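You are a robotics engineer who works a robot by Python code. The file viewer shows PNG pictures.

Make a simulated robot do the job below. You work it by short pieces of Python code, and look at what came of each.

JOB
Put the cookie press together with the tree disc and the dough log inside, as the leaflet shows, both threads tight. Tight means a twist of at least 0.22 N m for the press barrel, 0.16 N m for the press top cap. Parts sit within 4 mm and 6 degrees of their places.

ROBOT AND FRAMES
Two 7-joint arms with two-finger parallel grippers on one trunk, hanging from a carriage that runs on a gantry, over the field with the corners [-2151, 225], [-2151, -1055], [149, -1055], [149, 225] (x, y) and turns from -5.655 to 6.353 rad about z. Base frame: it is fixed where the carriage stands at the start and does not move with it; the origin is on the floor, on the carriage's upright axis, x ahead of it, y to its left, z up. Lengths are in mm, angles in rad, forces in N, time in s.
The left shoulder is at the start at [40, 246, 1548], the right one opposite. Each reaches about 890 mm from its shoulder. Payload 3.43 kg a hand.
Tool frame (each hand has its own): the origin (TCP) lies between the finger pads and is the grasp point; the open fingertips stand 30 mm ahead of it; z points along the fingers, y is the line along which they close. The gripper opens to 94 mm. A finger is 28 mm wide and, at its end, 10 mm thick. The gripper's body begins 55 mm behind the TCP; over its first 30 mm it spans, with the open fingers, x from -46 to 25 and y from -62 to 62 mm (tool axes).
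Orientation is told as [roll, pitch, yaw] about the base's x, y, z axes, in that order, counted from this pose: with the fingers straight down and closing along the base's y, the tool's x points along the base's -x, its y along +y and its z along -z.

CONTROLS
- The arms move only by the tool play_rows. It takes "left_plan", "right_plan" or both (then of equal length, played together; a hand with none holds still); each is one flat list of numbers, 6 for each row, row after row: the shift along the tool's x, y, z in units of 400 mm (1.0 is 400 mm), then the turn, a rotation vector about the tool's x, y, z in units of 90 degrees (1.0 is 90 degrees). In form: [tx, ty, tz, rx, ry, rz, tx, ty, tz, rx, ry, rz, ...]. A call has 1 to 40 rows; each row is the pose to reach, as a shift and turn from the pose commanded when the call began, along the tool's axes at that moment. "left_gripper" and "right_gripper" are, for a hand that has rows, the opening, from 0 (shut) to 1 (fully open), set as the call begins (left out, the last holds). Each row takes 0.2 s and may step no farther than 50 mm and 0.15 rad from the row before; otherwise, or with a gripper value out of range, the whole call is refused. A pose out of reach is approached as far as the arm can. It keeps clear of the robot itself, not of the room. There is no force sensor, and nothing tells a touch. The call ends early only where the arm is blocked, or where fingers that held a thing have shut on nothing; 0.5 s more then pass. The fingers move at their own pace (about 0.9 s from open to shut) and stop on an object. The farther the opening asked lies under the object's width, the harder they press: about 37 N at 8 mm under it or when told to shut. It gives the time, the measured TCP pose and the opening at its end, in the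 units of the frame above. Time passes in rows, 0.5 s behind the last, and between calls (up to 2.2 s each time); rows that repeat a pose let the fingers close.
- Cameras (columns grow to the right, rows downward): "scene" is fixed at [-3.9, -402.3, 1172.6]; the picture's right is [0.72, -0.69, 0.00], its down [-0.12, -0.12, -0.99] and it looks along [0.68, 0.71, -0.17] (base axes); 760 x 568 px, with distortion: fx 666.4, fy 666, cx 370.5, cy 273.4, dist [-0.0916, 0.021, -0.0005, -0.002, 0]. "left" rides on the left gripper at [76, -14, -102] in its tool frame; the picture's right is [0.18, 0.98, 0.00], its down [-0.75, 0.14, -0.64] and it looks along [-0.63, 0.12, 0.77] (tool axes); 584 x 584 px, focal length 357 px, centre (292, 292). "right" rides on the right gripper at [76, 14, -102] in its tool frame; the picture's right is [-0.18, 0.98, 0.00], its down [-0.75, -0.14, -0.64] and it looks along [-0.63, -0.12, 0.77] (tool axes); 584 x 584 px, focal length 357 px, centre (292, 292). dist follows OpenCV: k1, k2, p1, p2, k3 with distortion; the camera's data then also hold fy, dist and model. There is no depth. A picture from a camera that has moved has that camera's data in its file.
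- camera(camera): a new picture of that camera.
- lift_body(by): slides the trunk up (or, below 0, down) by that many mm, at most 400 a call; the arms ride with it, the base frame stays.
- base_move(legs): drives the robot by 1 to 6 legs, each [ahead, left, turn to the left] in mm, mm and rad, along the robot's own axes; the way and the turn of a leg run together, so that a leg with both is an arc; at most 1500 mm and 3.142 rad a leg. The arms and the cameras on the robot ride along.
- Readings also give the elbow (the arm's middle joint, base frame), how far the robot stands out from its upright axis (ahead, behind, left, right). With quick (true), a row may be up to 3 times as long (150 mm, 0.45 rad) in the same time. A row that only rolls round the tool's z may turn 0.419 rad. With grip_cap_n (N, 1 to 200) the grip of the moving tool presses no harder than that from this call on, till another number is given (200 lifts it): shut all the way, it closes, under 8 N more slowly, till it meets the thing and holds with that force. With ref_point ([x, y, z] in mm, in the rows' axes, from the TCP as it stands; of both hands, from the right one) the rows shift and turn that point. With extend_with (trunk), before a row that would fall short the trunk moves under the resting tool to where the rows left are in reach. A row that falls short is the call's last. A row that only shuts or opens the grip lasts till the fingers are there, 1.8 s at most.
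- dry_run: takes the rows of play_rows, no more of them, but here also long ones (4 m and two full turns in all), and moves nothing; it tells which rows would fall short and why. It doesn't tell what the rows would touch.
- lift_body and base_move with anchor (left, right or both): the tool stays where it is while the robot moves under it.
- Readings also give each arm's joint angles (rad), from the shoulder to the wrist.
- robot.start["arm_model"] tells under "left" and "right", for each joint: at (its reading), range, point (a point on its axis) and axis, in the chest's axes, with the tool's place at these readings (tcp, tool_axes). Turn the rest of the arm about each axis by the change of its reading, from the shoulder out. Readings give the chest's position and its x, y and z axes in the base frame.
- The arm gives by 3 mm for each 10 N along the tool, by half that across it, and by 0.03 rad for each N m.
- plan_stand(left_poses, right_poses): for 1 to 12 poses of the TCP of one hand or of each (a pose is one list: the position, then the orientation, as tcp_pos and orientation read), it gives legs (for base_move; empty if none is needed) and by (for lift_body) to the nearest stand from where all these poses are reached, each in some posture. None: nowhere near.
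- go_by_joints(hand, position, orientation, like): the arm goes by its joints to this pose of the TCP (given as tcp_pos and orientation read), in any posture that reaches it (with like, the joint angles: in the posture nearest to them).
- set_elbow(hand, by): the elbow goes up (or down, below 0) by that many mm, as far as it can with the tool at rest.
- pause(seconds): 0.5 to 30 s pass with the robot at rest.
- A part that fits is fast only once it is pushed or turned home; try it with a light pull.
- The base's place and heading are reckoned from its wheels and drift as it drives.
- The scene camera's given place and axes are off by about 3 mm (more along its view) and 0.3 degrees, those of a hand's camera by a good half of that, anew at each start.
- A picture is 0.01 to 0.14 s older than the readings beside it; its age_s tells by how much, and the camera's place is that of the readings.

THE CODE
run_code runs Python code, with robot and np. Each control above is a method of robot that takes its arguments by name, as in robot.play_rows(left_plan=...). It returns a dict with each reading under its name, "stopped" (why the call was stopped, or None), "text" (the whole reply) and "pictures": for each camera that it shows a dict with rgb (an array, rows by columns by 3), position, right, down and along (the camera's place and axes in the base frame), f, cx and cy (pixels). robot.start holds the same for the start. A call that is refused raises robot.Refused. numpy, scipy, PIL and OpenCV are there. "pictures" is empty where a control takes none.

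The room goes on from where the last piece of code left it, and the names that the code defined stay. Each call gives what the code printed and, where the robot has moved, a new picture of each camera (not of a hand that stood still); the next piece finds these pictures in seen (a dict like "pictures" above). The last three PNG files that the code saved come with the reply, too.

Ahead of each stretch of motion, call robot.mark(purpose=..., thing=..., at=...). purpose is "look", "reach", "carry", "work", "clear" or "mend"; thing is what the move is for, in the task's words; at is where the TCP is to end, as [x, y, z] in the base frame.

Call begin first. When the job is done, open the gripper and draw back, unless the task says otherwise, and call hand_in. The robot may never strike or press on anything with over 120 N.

Request:
begin()

```text
The code runs in /workdir/runs/start0.
clock: 0.0
left_tcp_pos: [281.7, 272.1, 1081.3]
left_orientation: [0.0, 0.001, -0.001]
left_grip_width: 93.9
left_joint angles: [-0.431, -0.103, 0.154, 2.217, -0.136, -1.777, -0.049]
left_elbow: [-73.8, 216.5, 1227.1]
right_tcp_pos: [533.3, -31.5, 1130.3]
right_orientation: [0.0, 0.0, -0.001]
right_grip_width: 94.2
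right_joint angles: [0.447, -0.162, -0.435, 1.353, 0.195, -1.827, 0.271]
right_elbow: [207.9, -177.9, 1260.8]
trunk travel left (down, up): [-781.0, 0.0]
robot x, y, heading: [1.6, -1.5, 0.0]
stands out: [581.0, 140.0, 334.0, 312.0]
chest position: [-0.2, 0.1, 1549.1]
chest axes: [[1.0, 0.0, 0.0], [0.0, 1.0, 0.0], [0.0, 0.0, 1.0]]
at 0 s; pictures: scene, right, left
```

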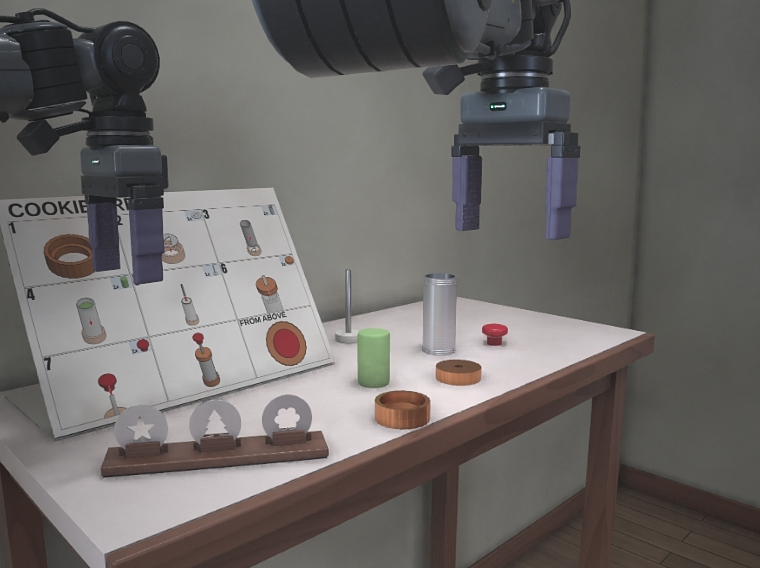

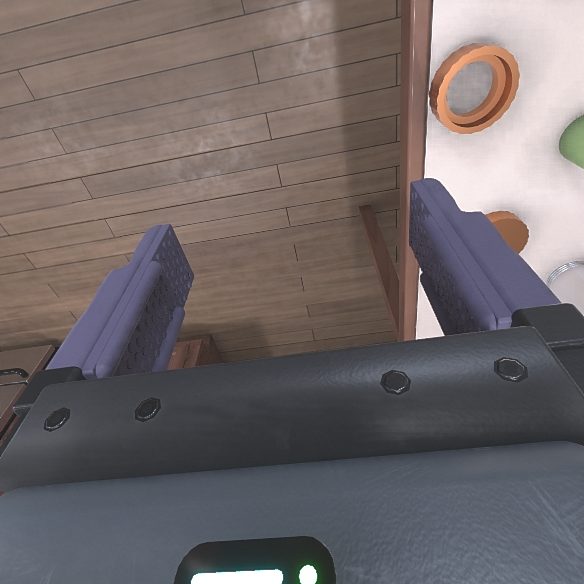

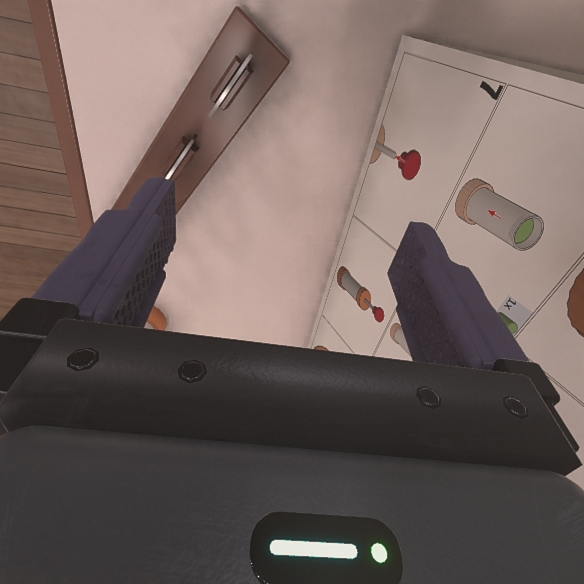

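```python
from PIL import Image
import json
s=robot.start
print(s.keys())
for k,v in s.items():
    if k not in('pictures',): print(k, v)
for c,p in s['pictures'].items():
    print(c,{k:v for k,v in p.items() if k!='rgb'})
im=Image.fromarray(s['pictures']['scene']['rgb'])
im.crop((0,170,360,490)).resize((1440,1280),Image.LANCZOS).save('a.png')
im.crop((310,250,540,440)).resize((1380,1140),Image.LANCZOS).save('b.png')
Image.fromarray(s['pictures']['left']['rgb']).resize((1168,1168),Image.LANCZOS).save('c.png')
```

```text
dict_keys(['stopped', 'text', 'clock', 'left_tcp_pos', 'left_orientation', 'left_grip_width', 'left_joint angles', 'left_elbow', 'right_tcp_pos', 'right_orientation', 'right_grip_width', 'right_joint angles', 'right_elbow', 'trunk travel left (down, up)', 'robot x, y, heading', 'stands out', 'chest position', 'chest axes', 'pictures', 'arm_model'])
stopped None
text clock: 0.0
left_tcp_pos: [281.7, 272.1, 1081.3]
left_orientation: [0.0, 0.001, -0.001]
left_grip_width: 93.9
left_joint angles: [-0.431, -0.103, 0.154, 2.217, -0.136, -1.777, -0.049]
left_elbow: [-73.8, 216.5, 1227.1]
right_tcp_pos: [533.3, -31.5, 1130.3]
right_orientation: [0.0, 0.0, -0.001]
right_grip_width: 94.2
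right_joint angles: [0.447, -0.162, -0.435, 1.353, 0.195, -1.827, 0.271]
right_elbow: [207.9, -177.9, 1260.8]
trunk travel left (down, up): [-781.0, 0.0]
robot x, y, heading: [1.6, -1.5, 0.0]
stands out: [581.0, 140.0, 334.0, 312.0]
chest position: [-0.2, 0.1, 1549.1]
chest axes: [[1.0, 0.0, 0.0], [0.0, 1.0, 0.0], [0.0, 0.0, 1.0]]
clock 0.0
left_tcp_pos [281.7, 272.1, 1081.3]
left_orientation [0.0, 0.001, -0.001]
left_grip_width 93.9
left_joint angles [-0.431, -0.103, 0.154, 2.217, -0.136, -1.777, -0.049]
left_elbow [-73.8, 216.5, 1227.1]
right_tcp_pos [533.3, -31.5, 1130.3]
right_orientation [0.0, 0.0, -0.001]
right_grip_width 94.2
right_joint angles [0.447, -0.162, -0.435, 1.353, 0.195, -1.827, 0.271]
right_elbow [207.9, -177.9, 1260.8]
trunk travel left (down, up) [-781.0, 0.0]
robot x, y, heading [1.6, -1.5, 0.0]
stands out [581.0, 140.0, 334.0, 312.0]
chest position [-0.2, 0.1, 1549.1]
chest axes [[1.0, 0.0, 0.0], [0.0, 1.0, 0.0], [0.0, 0.0, 1.0]]
arm_model {'left': {'at': [-0.43145, -0.10228, 0.15394, 2.21639, -0.13544, -1.77622, -0.04957], 'range': [[-1.15192, 2.96706], [-0.40143, 2.56563], [-2.56563, 2.56563], [0.03491, 2.51327], [-1.46608, 1.46608], [-2.00713, 2.00713], [-3.00197, 3.00197]], 'point': [[40.0, 173.2, 0.0], [40.0, 246.2, 0.0], [-2.3, 235.8, -91.8], [-73.1, 216.4, -319.5], [205.6, 268.5, -292.9], [282.0, 272.3, -276.9], [282.0, 272.3, -331.9]], 'axis': [[0.0, -1.0, 0.0], [0.9083, 0.0, -0.4182], [0.416, 0.1021, 0.9036], [0.1814, -0.983, 0.0275], [-0.2038, -0.0102, 0.979], [0.0498, -0.9988, 0.0], [-0.0001, 0.0, 1.0]], 'slides': [False, False, False, False, False, False, False], 'tcp': [282.0, 272.3, -466.9], 'tool_axes': [[-1.0, -0.0002, -0.0001], [-0.0002, 1.0, 0.0], [0.0001, 0.0, -1.0]]}, 'right': {'at': [0.44611, -0.16232, -0.43406, 1.35193, 0.1953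, -1.82701, 0.27], 'range': [[-1.15192, 2.96706], [-0.40143, 2.56563], [-2.56563, 2.56563], [0.03491, 2.51327], [-1.46608, 1.46608], [-2.00713, 2.00713], [-3.00197, 3.00197]], 'point': [[40.0, -173.2, 0.0], [40.0, -246.2, 0.0], [83.3, -229.8, -90.5], [208.9, -178.5, -287.5], [460.8, -51.8, -247.3], [533.6, -31.6, -227.5], [533.6, -31.6, -282.5]], 'axis': [[0.0, -1.0, 0.0], [-0.9022, 0.0, -0.4314], [0.4257, 0.1616, -0.8903], [0.4426, -0.8954, 0.0492], [0.2442, 0.0676, -0.9674], [0.2668, -0.9637, 0.0], [0.0001, 0.0, -1.0]], 'slides': [False, False, False, False, False, False, False], 'tcp': [533.6, -31.6, -417.5], 'tool_axes': [[-1.0, -0.0001, -0.0001], [-0.0001, 1.0, 0.0], [0.0001, 0.0, -1.0]]}}
scene {'position': array([  -3.9, -402.3, 1172.6]), 'right': array([ 0.7236, -0.6903,  0.    ]), 'down': array([-0.1171, -0.1227, -0.9855]), 'along': array([ 0.6803,  0.7131, -0.1696]), 'f': 666.4, 'cx': 370.5, 'cy': 273.4, 'fy': 666.0, 'dist': array([-0.0916,  0.021 , -0.0005, -0.002 ,  0.    ]), 'model': 'radial', 'age_s': 0.045}
right {'position': array([ 456.7,  -18.1, 1233.1]), 'right': array([ 0.1841,  0.9829, -0.    ]), 'down': array([ 0.7537, -0.1412,  0.6419]), 'along': array([ 0.6309, -0.1182, -0.7669]), 'f': 356.8, 'cx': 292.0, 'cy': 292.0, 'age_s': 0.029}
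left {'position': array([ 205.3,  258.9, 1183.7]), 'right': array([-1.813e-01,  9.835e-01,  7.000e-04]), 'down': array([0.7551, 0.1387, 0.6408]), 'along': array([ 0.6301,  0.1166, -0.7677]), 'f': 356.8, 'cx': 292.0, 'cy': 292.0, 'age_s': 0.026}
at 0 s; pictures: a.png, b.png, c.png
```

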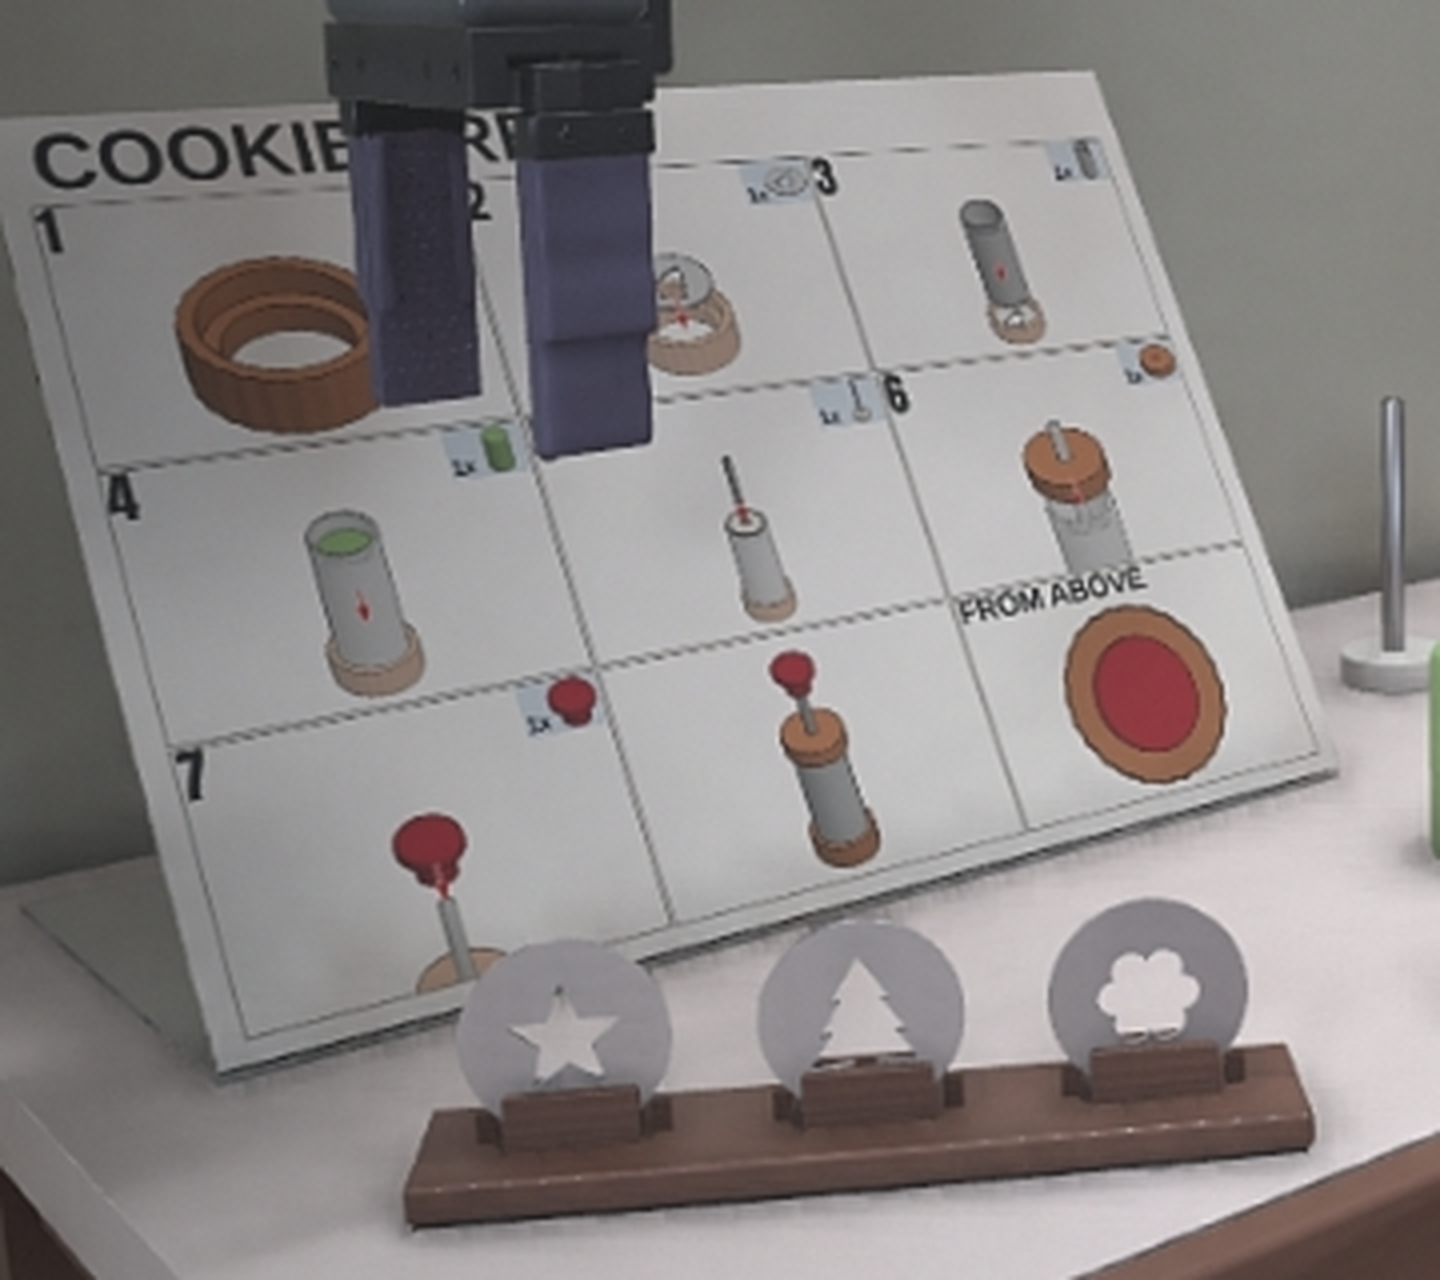

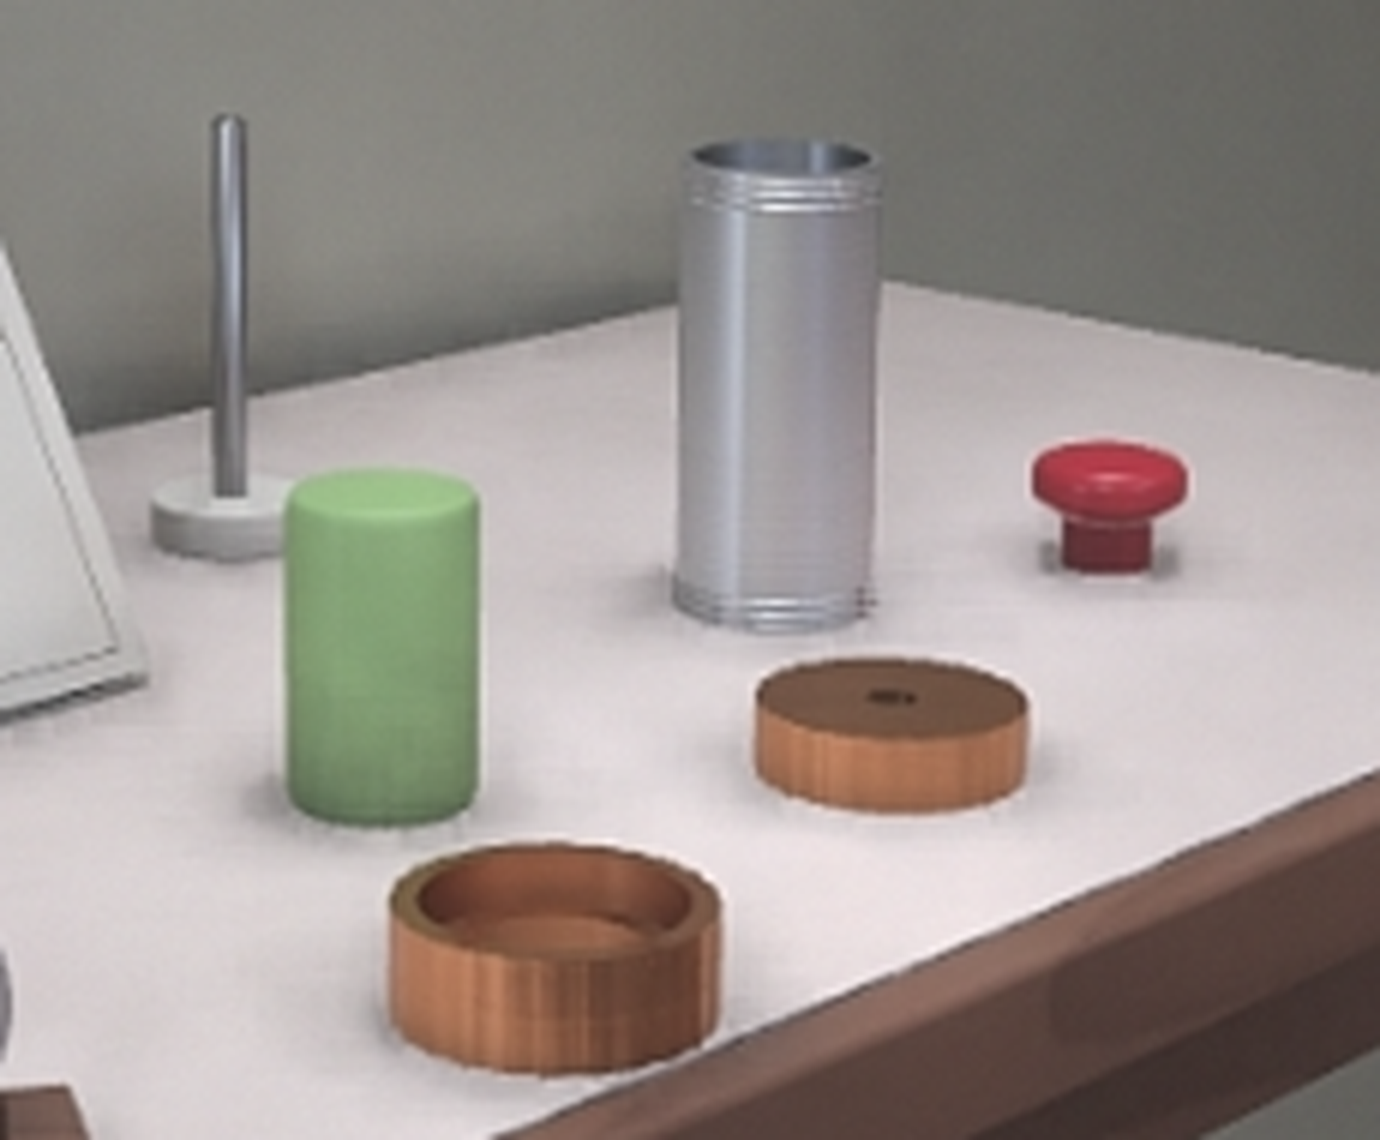

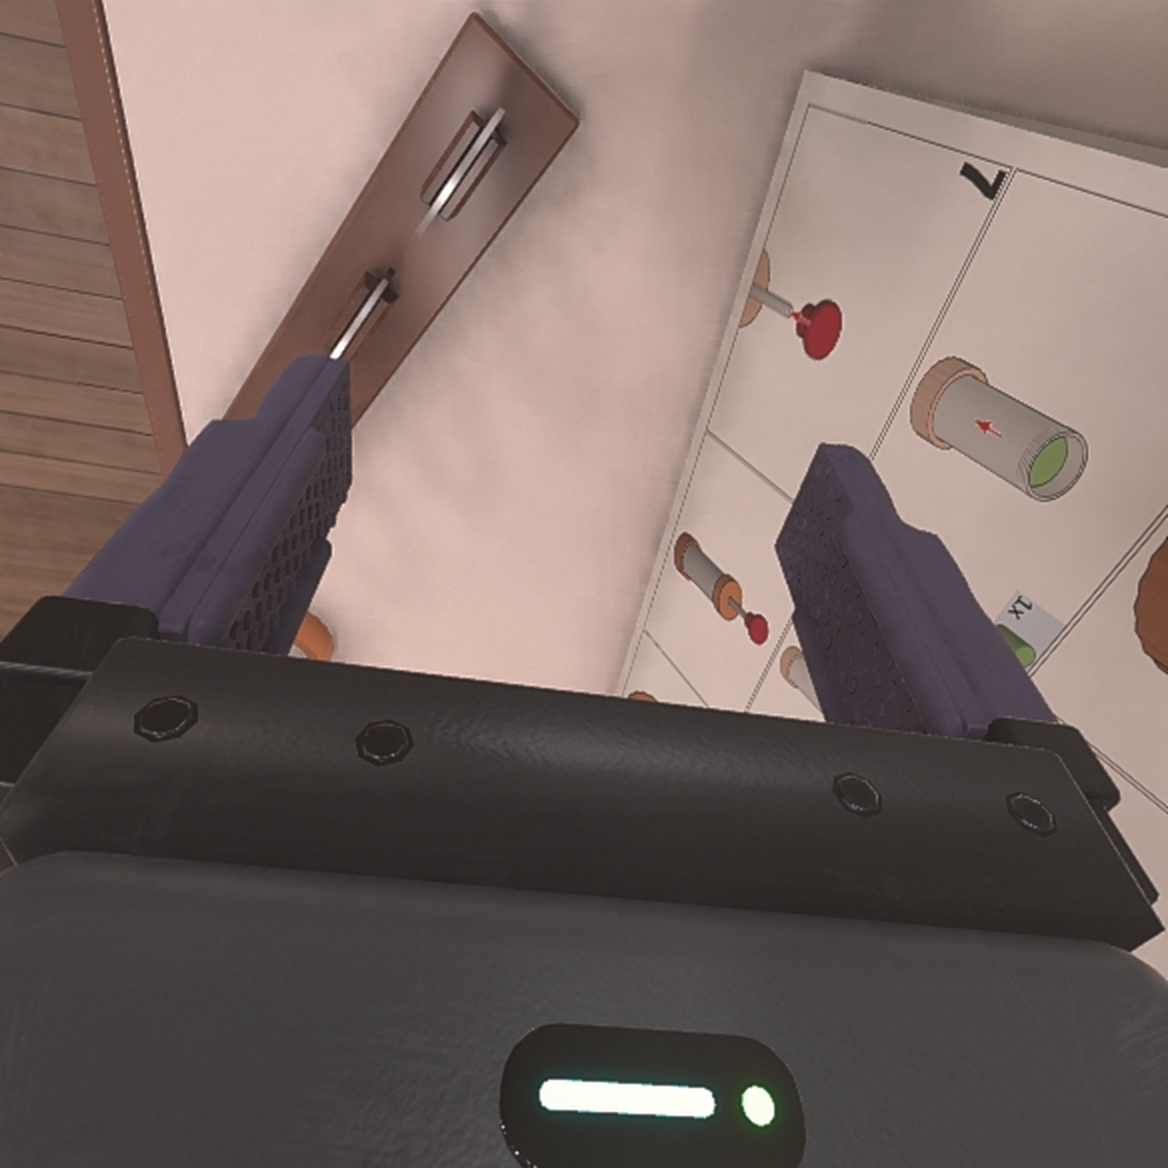

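```python
import cv2
from scipy.spatial.transform import Rotation as Rot
from scipy.optimize import least_squares
from PIL import ImageDraw
def Kof(p): return np.array([[p['f'],0,p['cx']],[0,p.get('fy',p['f']),p['cy']],[0,0,1.]])
def Rof(p):
    R=np.array([p['right'],p['down'],p['along']],float)
    u,_,vt=np.linalg.svd(R); return u@vt
def proj(p,P):
    P=np.atleast_2d(np.array(P,float)); c=(P-p['position'])@Rof(p).T
    x=c[:,0]/c[:,2]; y=c[:,1]/c[:,2]
    if 'dist' in p:
        k1,k2,p1,p2,k3=p['dist']; r2=x*x+y*y; f=1+k1*r2+k2*r2**2+k3*r2**3
        x,y=x*f+2*p1*x*y+p2*(r2+2*x*x), y*f+p1*(r2+2*y*y)+2*p2*x*y
    return np.stack([p['f']*x+p['cx'],p.get('fy',p['f'])*y+p['cy']],1)
def ray(p,uv):
    d=np.array(p['dist'],float) if 'dist' in p else np.zeros(5)
    n=cv2.undistortPoints(np.array(uv,float).reshape(1,1,2),Kof(p),d).ravel()
    v=Rof(p).T@np.array([n[0],n[1],1]); return v/np.linalg.norm(v)
def onz(p,uv,z):
    v=ray(p,uv); return p['position']+v*(z-p['position'][2])/v[2]
def tri(*obs):
    A=np.zeros((3,3));b=np.zeros(3)
    for p,uv in obs:
        v=ray(p,uv);M=np.eye(3)-np.outer(v,v);A+=M;b+=M@p['position']
    X=np.linalg.solve(A,b)
    return X,[np.round(proj(p,X)[0]-uv,1) for p,uv in obs]
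def crop(p,box,sc,name,pts=None,curves=None,grid=True,gain=1.0):
    a=np.clip(p['rgb'].astype(float)*gain,0,255).astype(np.uint8)
    im=Image.fromarray(a).crop(box); im=im.resize((im.width*sc,im.height*sc),Image.BICUBIC)
    d=ImageDraw.Draw(im)
    T=lambda q:((q[0]+.5-box[0])*sc,(q[1]+.5-box[1])*sc)
    if grid:
        st=10 if sc>=5 else 20 if sc>=3 else 50
        for u in range((box[0]//st+1)*st,box[2],st):
            x=T((u,0))[0]; d.line([x,0,x,8],fill='yellow'); d.text((x+2,8),str(u),fill='yellow')
        for v in range((box[1]//st+1)*st,box[3],st):
            y=T((0,v))[1]; d.line([0,y,8,y],fill='yellow'); d.text((10,y-5),str(v),fill='yellow')
    if pts is not None:
        for q in pts:
            x,y=T(q); d.ellipse([x-2,y-2,x+2,y+2],outline='cyan')
    for c in curves or []:
        d.line([T(q) for q in c],fill='lime',width=1)
    im.save(name)
def circ(c,r,n=(0,0,1),N=72):
    n=np.array(n,float);n/=np.linalg.norm(n); a=np.cross(n,[1,0,0] if abs(n[0])<.9 else [0,1,0]);a/=np.linalg.norm(a);b=np.cross(n,a)
    t=np.linspace(0,2*np.pi,N+1); return np.array(c,float)+r*(np.outer(np.cos(t),a)+np.outer(np.sin(t),b))
def shot(c,n=6):
    ps=[robot.camera(camera=c)['pictures'][c] for _ in range(n)]
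    p=dict(ps[-1]); p['rgb']=np.mean([q['rgb'] for q in ps],0); return p
S0=shot('scene');L0=shot('left');R0=shot('right')
print(L0['position'],R0['position'])
crop(S0,(90,385,340,490),6,'a.png')
crop(R0,(400,20,584,320),5,'b.png')
crop(L0,(100,0,300,220),6,'c.png')
```

```text
[ 205.3  258.9 1183.7] [ 456.7  -18.1 1233.1]
at 0 s; pictures: a.png, b.png, c.png
```

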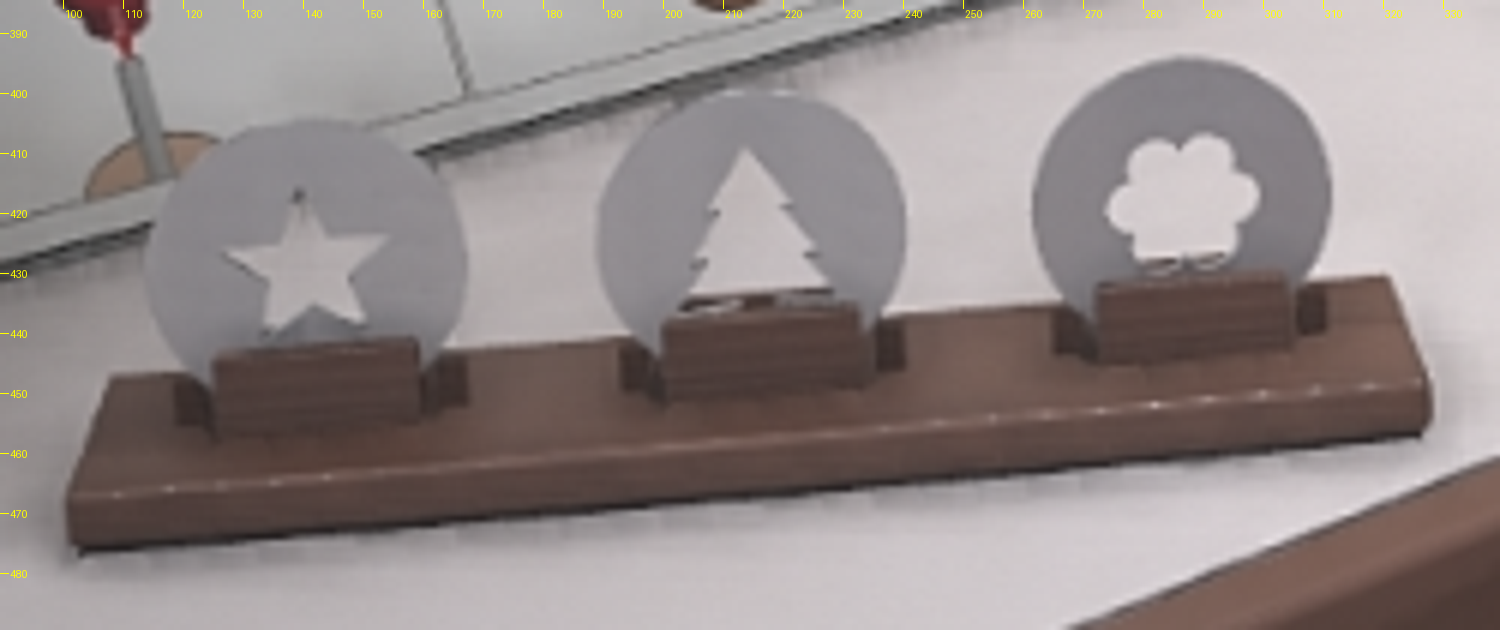

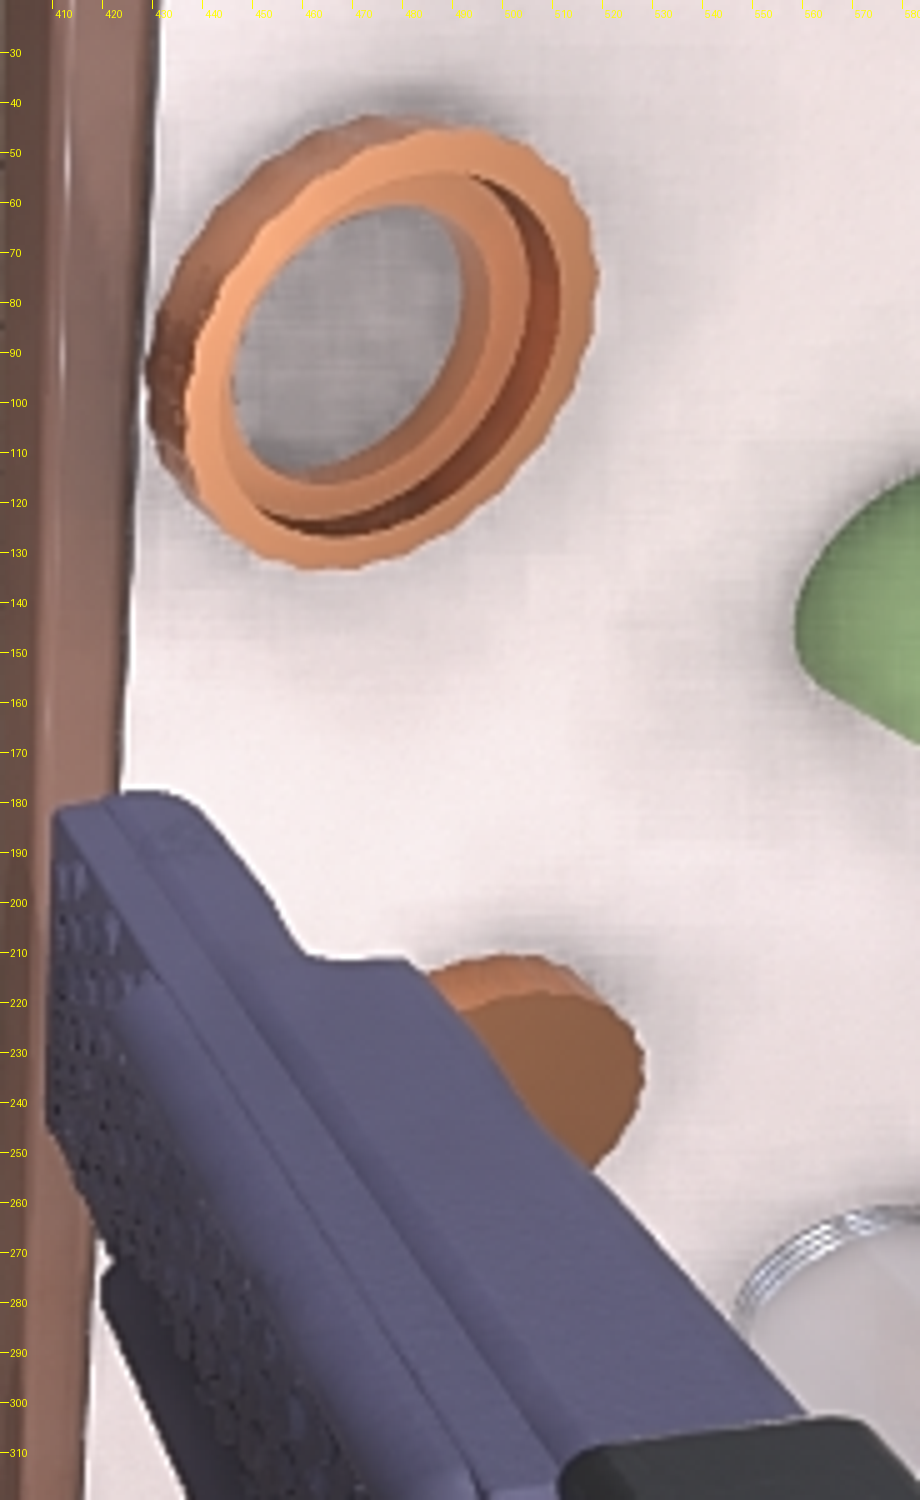

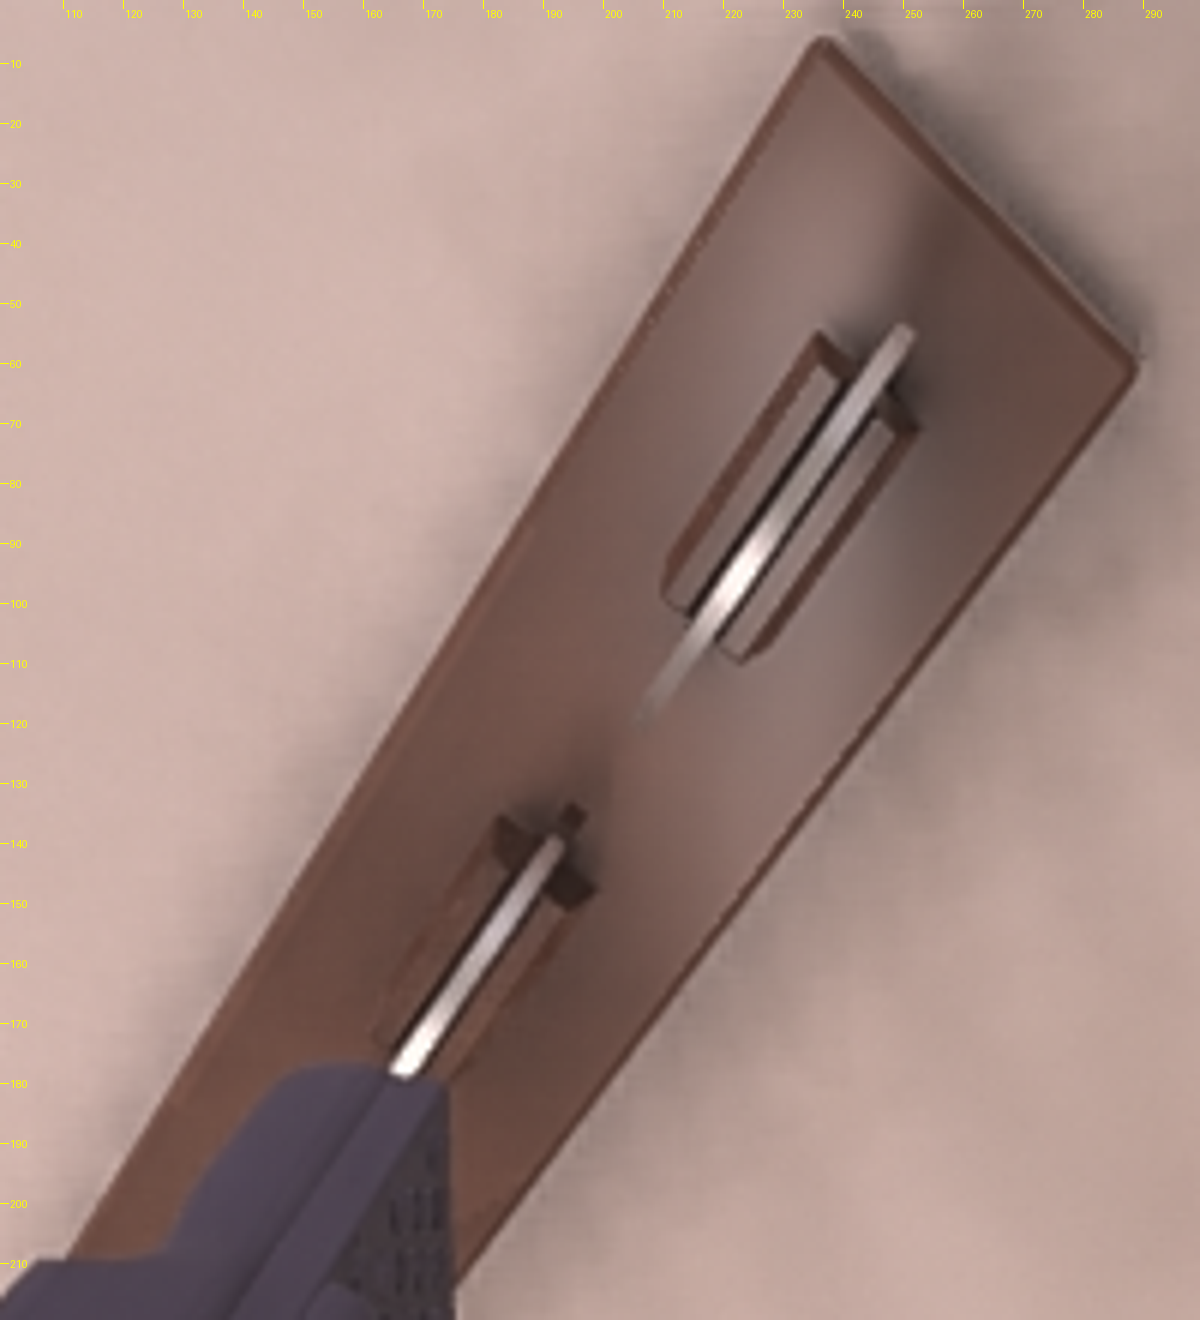

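```python
print('rack c1 top',tri((S0,(100.5,466.5)),(L0,(236.5,8))))
print('rack c2 top',tri((S0,(107.5,447)),(L0,(287.5,61))))
print('leaflet corner',tri((S0,(54,438)),(L0,(403,35.5))))
print('ring top c',tri((S0,(402,399.7)),(R0,(477.5,90))))
print('star slot corner',tri((S0,(125,444)),(L0,(235.5,61))))
crop(S0,(350,320,490,440),10,'a.png')
crop(S0,(325,260,515,365),8,'b.png')
```

```text
rack c1 top (array([220.21461909, 222.86728362, 872.71258705]), [array([-1.1,  0.3]), array([-0.6,  1.7])])
rack c2 top (array([243.88954743, 262.407464  , 873.1463601 ]), [array([-0.9,  0.2]), array([-0.6,  1.3])])
leaflet corner (array([214.04559492, 342.18435971, 865.94080739]), [array([-0.8,  0.1]), array([-0.7,  1.2])])
ring top c (array([549.70968827, 125.37872467, 886.62252648]), [array([-1.5, -0.3]), array([-1.9,  1.7])])
star slot corner (array([248.72804385, 226.31273456, 887.20178298]), [array([-0.8,  0.3]), array([-0.5,  1.3])])
at 0 s; pictures: a.png, b.png
```

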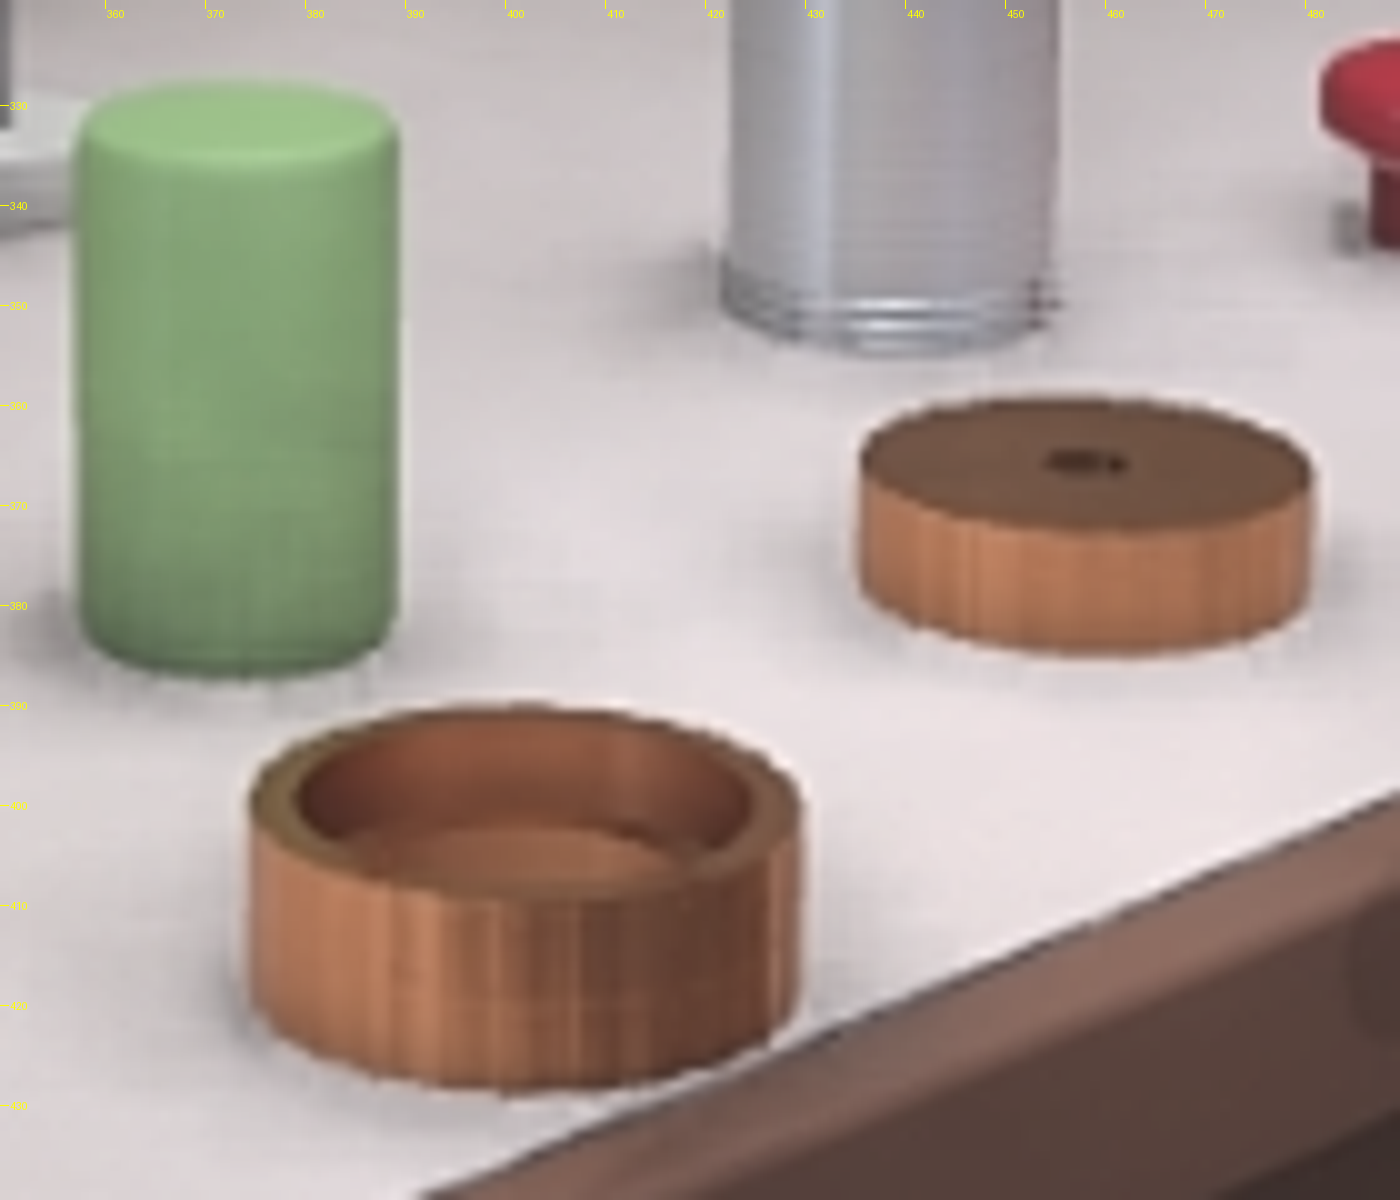

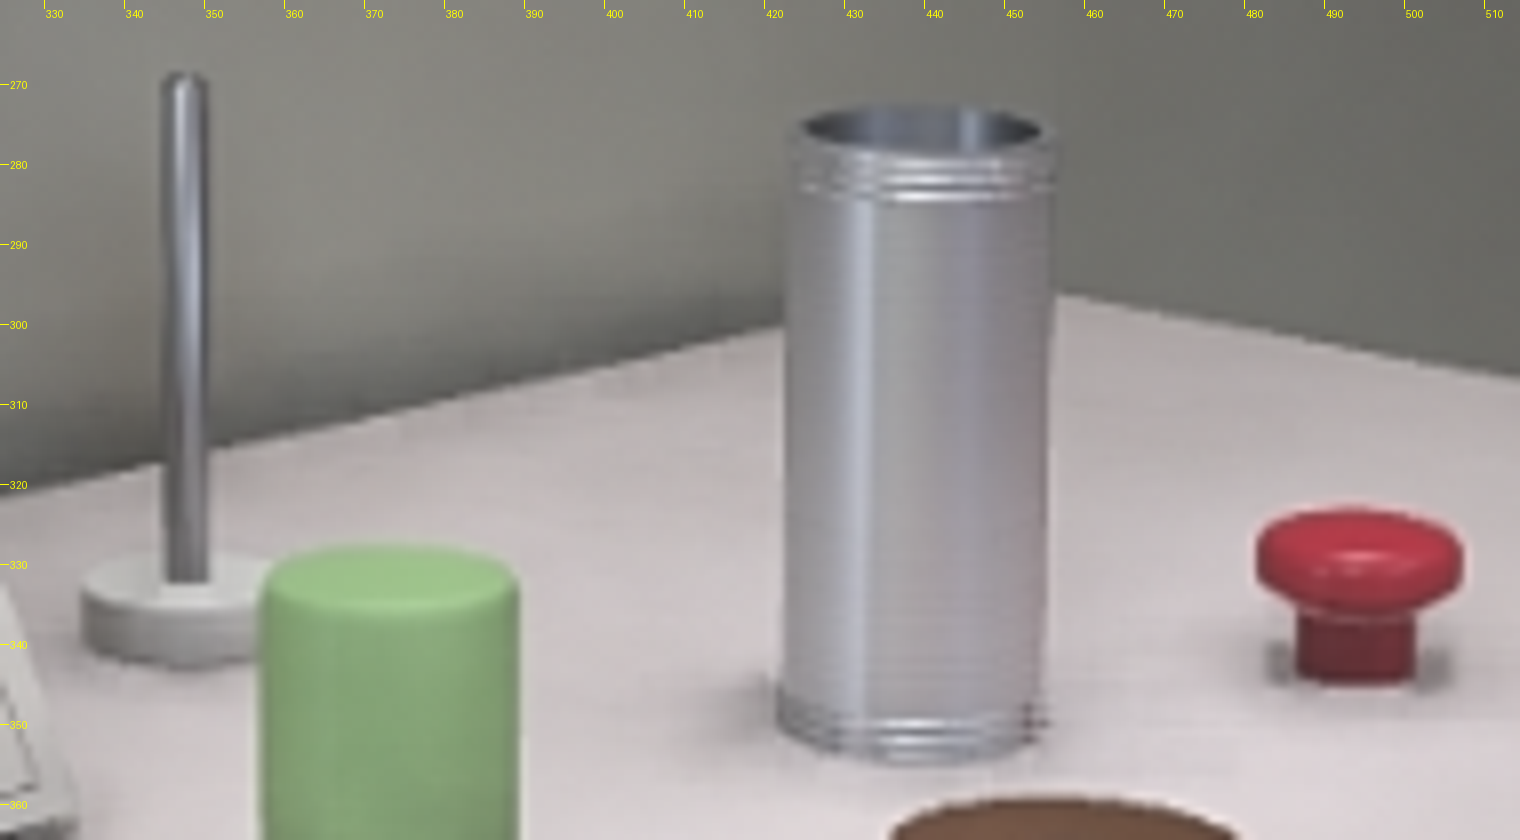

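```python
ZT=862.
def cyl(p,uL,uR,vfront,vtop,z=ZT,utop=None):
    uc=(uL+uR)/2; F=onz(p,(uc,vfront),z); d=F-p['position']; h=d.copy();h[2]=0;h/=np.linalg.norm(h)
    r=20
    for i in range(5):
        C=F+h*r; pr=proj(p,circ(C,r)); r*= (uR-uL)/(pr[:,0].max()-pr[:,0].min())
    C=F+h*r
    zs=np.linspace(z,z+250,1001); vv=proj(p,np.c_[np.tile(C[:2],(1001,1)),zs])[:,1]
    return np.round(C,1),round(2*r,1),zs[np.argmin(abs(vv-vtop))]-z
print('ring',cyl(S0,374.3,429.7,428.8,399.6))
print('dough',cyl(S0,357.2,389.2,387.5,331.8))
print('cap',cyl(S0,435.2,480.6,385.2,365.8))
print('barrel',cyl(S0,422.2,454.8,355,275.5))
print('plunger',cyl(S0,334.5,361.3,343,268.3),cyl(S0,334.5,361.3,343,332.3))
print('knob',cyl(S0,486.5,501.3,346.3,326))
for uv in [(107,552),(645,333),(457,296),(300,470),(0,440)]: print(uv,onz(S0,uv,ZT))
for uv in [(432,10),(424,170),(417,310)]: print(uv,onz(R0,uv,ZT))
for uv in [(53,0),(93,220)]: print(uv,onz(L0,uv,ZT))
print('leaflet',onz(S0,(54,438),ZT+3),onz(S0,(334,362),ZT+3))
print('rack',[onz(S0,uv,ZT+10) for uv in [(100.5,466.5),(107.5,447),(321,430.5),(327.5,448)]])
crop(S0,(440,80,600,250),8,'a.png',gain=1.5)
crop(S0,(70,130,190,300),8,'b.png',gain=1.8)
```

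```text
ring (array([553.1, 125.6, 862. ]), np.float64(67.5), np.float64(23.5))
dough (array([619.4, 245.5, 862. ]), np.float64(45.2), np.float64(73.5))
cap (array([720.7, 174.1, 862. ]), np.float64(65.2), np.float64(18.0))
barrel (array([807.1, 285.3, 862. ]), np.float64(53.6), np.float64(125.25))
plunger (array([744.5, 439.4, 862. ]), np.float64(46.8), np.float64(125.75)) (array([744.5, 439.4, 862. ]), np.float64(46.8), np.float64(12.75))
knob (array([902.3, 242.8, 862. ]), np.float64(25.0), np.float64(32.25))
(107, 552) [171.73527935  89.5034551  862.        ]
(645, 333) [1161.08569976   90.9203739   862.        ]
(457, 296) [1174.15109896  544.31433639  862.        ]
(300, 470) [377.21283384 100.69635126 862.        ]
(0, 440) [168.56193284 386.19099824 862.        ]
(432, 10) [487.98942881  92.30912186 862.        ]
(424, 170) [622.73763698  92.41587174 862.        ]
(417, 310) [827.28069755  92.57791431 862.        ]
(53, 0) [238.53779609  95.72699001 862.        ]
(93, 220) [412.79039397  94.05502509 862.        ]
leaflet [215.44008273 344.12018099 865.        ] [634.8879223  348.48402292 865.        ]
rack [array([221.78358401, 224.20553119, 872.        ]), array([245.81556287, 264.89802254, 872.        ]), array([442.11873097, 145.73317394, 872.        ]), array([417.52820839, 105.13338104, 872.        ])]
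at 0 s; pictures: a.png, b.png
```

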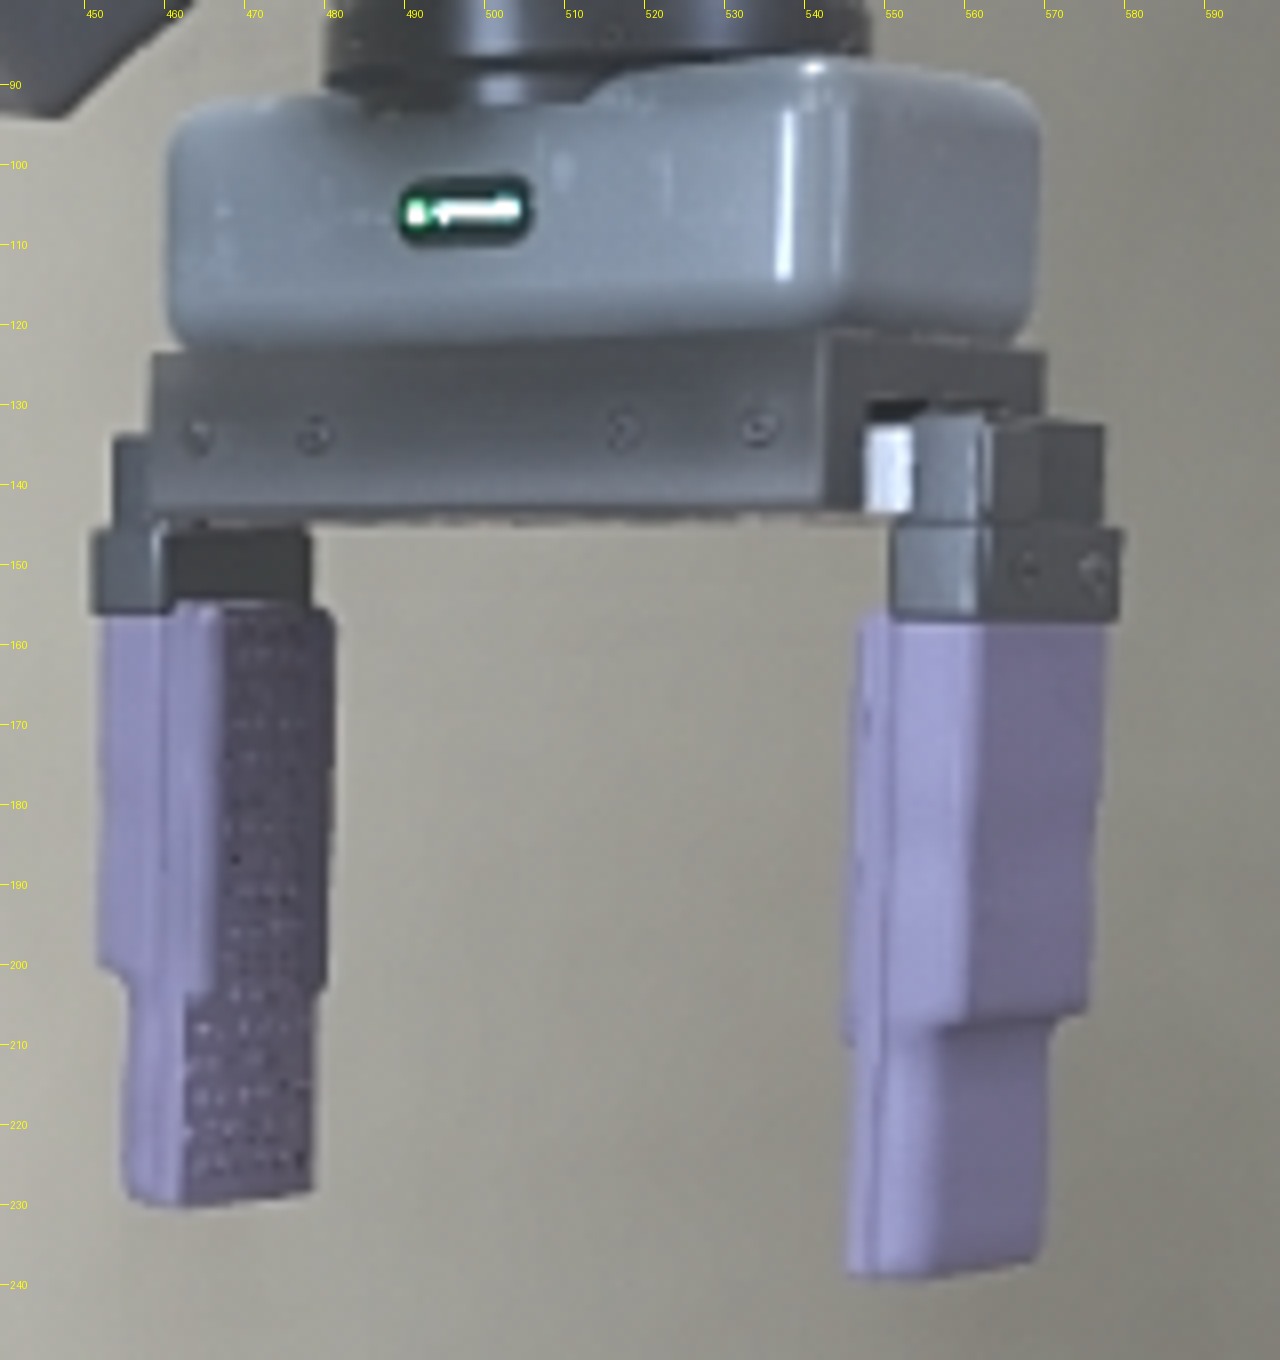

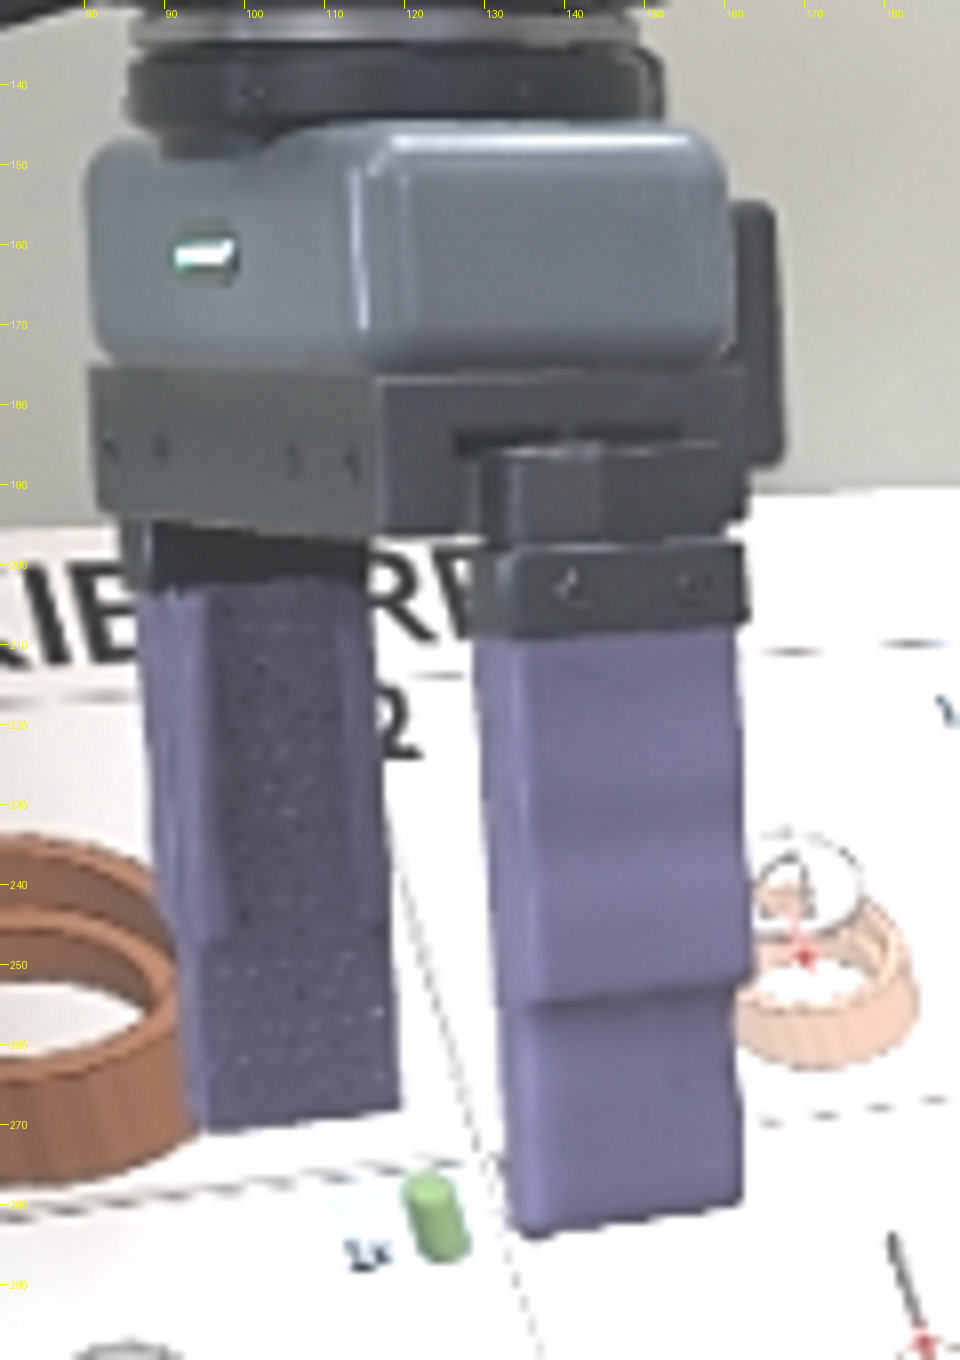

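```python
AM=robot.start['arm_model']
R_DOWN=np.diag([-1.,1,-1])
def ori2R(o): return Rot.from_euler('xyz',o).as_matrix()@R_DOWN
def R2ori(R): return Rot.from_matrix(R@R_DOWN.T).as_euler('xyz')
def fk(h,q,chest=np.array([0,0,1548.]),hd=0.):
    m=AM[h]; R=np.eye(3); t=np.zeros(3); pts=[];axs=[]
    for i in range(7):
        p=np.array(m['point'][i]);a=np.array(m['axis'][i]);a=a/np.linalg.norm(a)
        pts.append(R@p+t);axs.append(R@a)
        Ri=cv2.Rodrigues(a*(q[i]-m['at'][i]))[0]
        t=t+R@(p-Ri@p);R=R@Ri
    C=cv2.Rodrigues(np.array([0,0,float(hd)]))[0]
    return C@(R@np.array(m['tcp'])+t)+chest, C@R@np.array(m['tool_axes']).T, np.array(pts)@C.T+chest, np.array(axs)@C.T
print(fk('left',s['left_joint angles'])[:2])
print(onz(S0,(54,438),ZT+3))
# leaflet top right corner: x = 635
v=ray(S0,(274,188)); print('leaflet top',S0['position']+v*(633-S0['position'][0])/v[0])
print('room corner floor',onz(S0,(620,487),0))
r=robot.dry_run(left_plan=[0,0,0.2,0,0,0]);print(r)
r=robot.dry_run(left_plan=[-1.5,0,0.4,0,0,0]);print(r['text'])
print(robot.plan_stand(left_poses=[[807,285,985,0,0,0],[902,243,905,0,0,0],[744,439,990,0,0,0],[551,125,1135,0,0,0]],right_poses=[[545,110,885,0.0,-1.0,1.1]]))
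print([a for a in dir(robot) if not a.startswith('_')])
```

```text
(array([ 282.1383323 ,  272.08531917, 1081.41018915]), array([[-9.99999784e-01, -5.93785862e-04,  3.58806428e-04],
       [-5.93944709e-04,  9.99999746e-01, -4.42775482e-04],
       [-3.58543423e-04, -4.42968493e-04, -9.99999843e-01]]))
[215.44008273 344.12018099 865.        ]
leaflet top [ 633.          492.1507179  1126.30812531]
room corner floor [2181.13746436  566.12037885    0.        ]
{'stopped': None, 'text': 'every row is in reach', 'every row is in reach': '', 'pictures': {}}
left hand would fall short: row 1 (row 1: the arm is stretched; short by 254.0 mm and 0.0 rad; no clear posture reaches the last pose from here; with extend_with the robot looks for a place from which the rows are in reach)
{'stopped': None, 'text': 'legs: [[148.9, 0.0, 0.0], [0.0, 0.0, -0.524]]\nby: -500.0', 'legs': [[148.9, 0.0, 0.0], [0.0, 0.0, -0.524]], 'by': -500.0, 'pictures': {}}
['Refused', 'start']
at 0 s; pictures: scene
```

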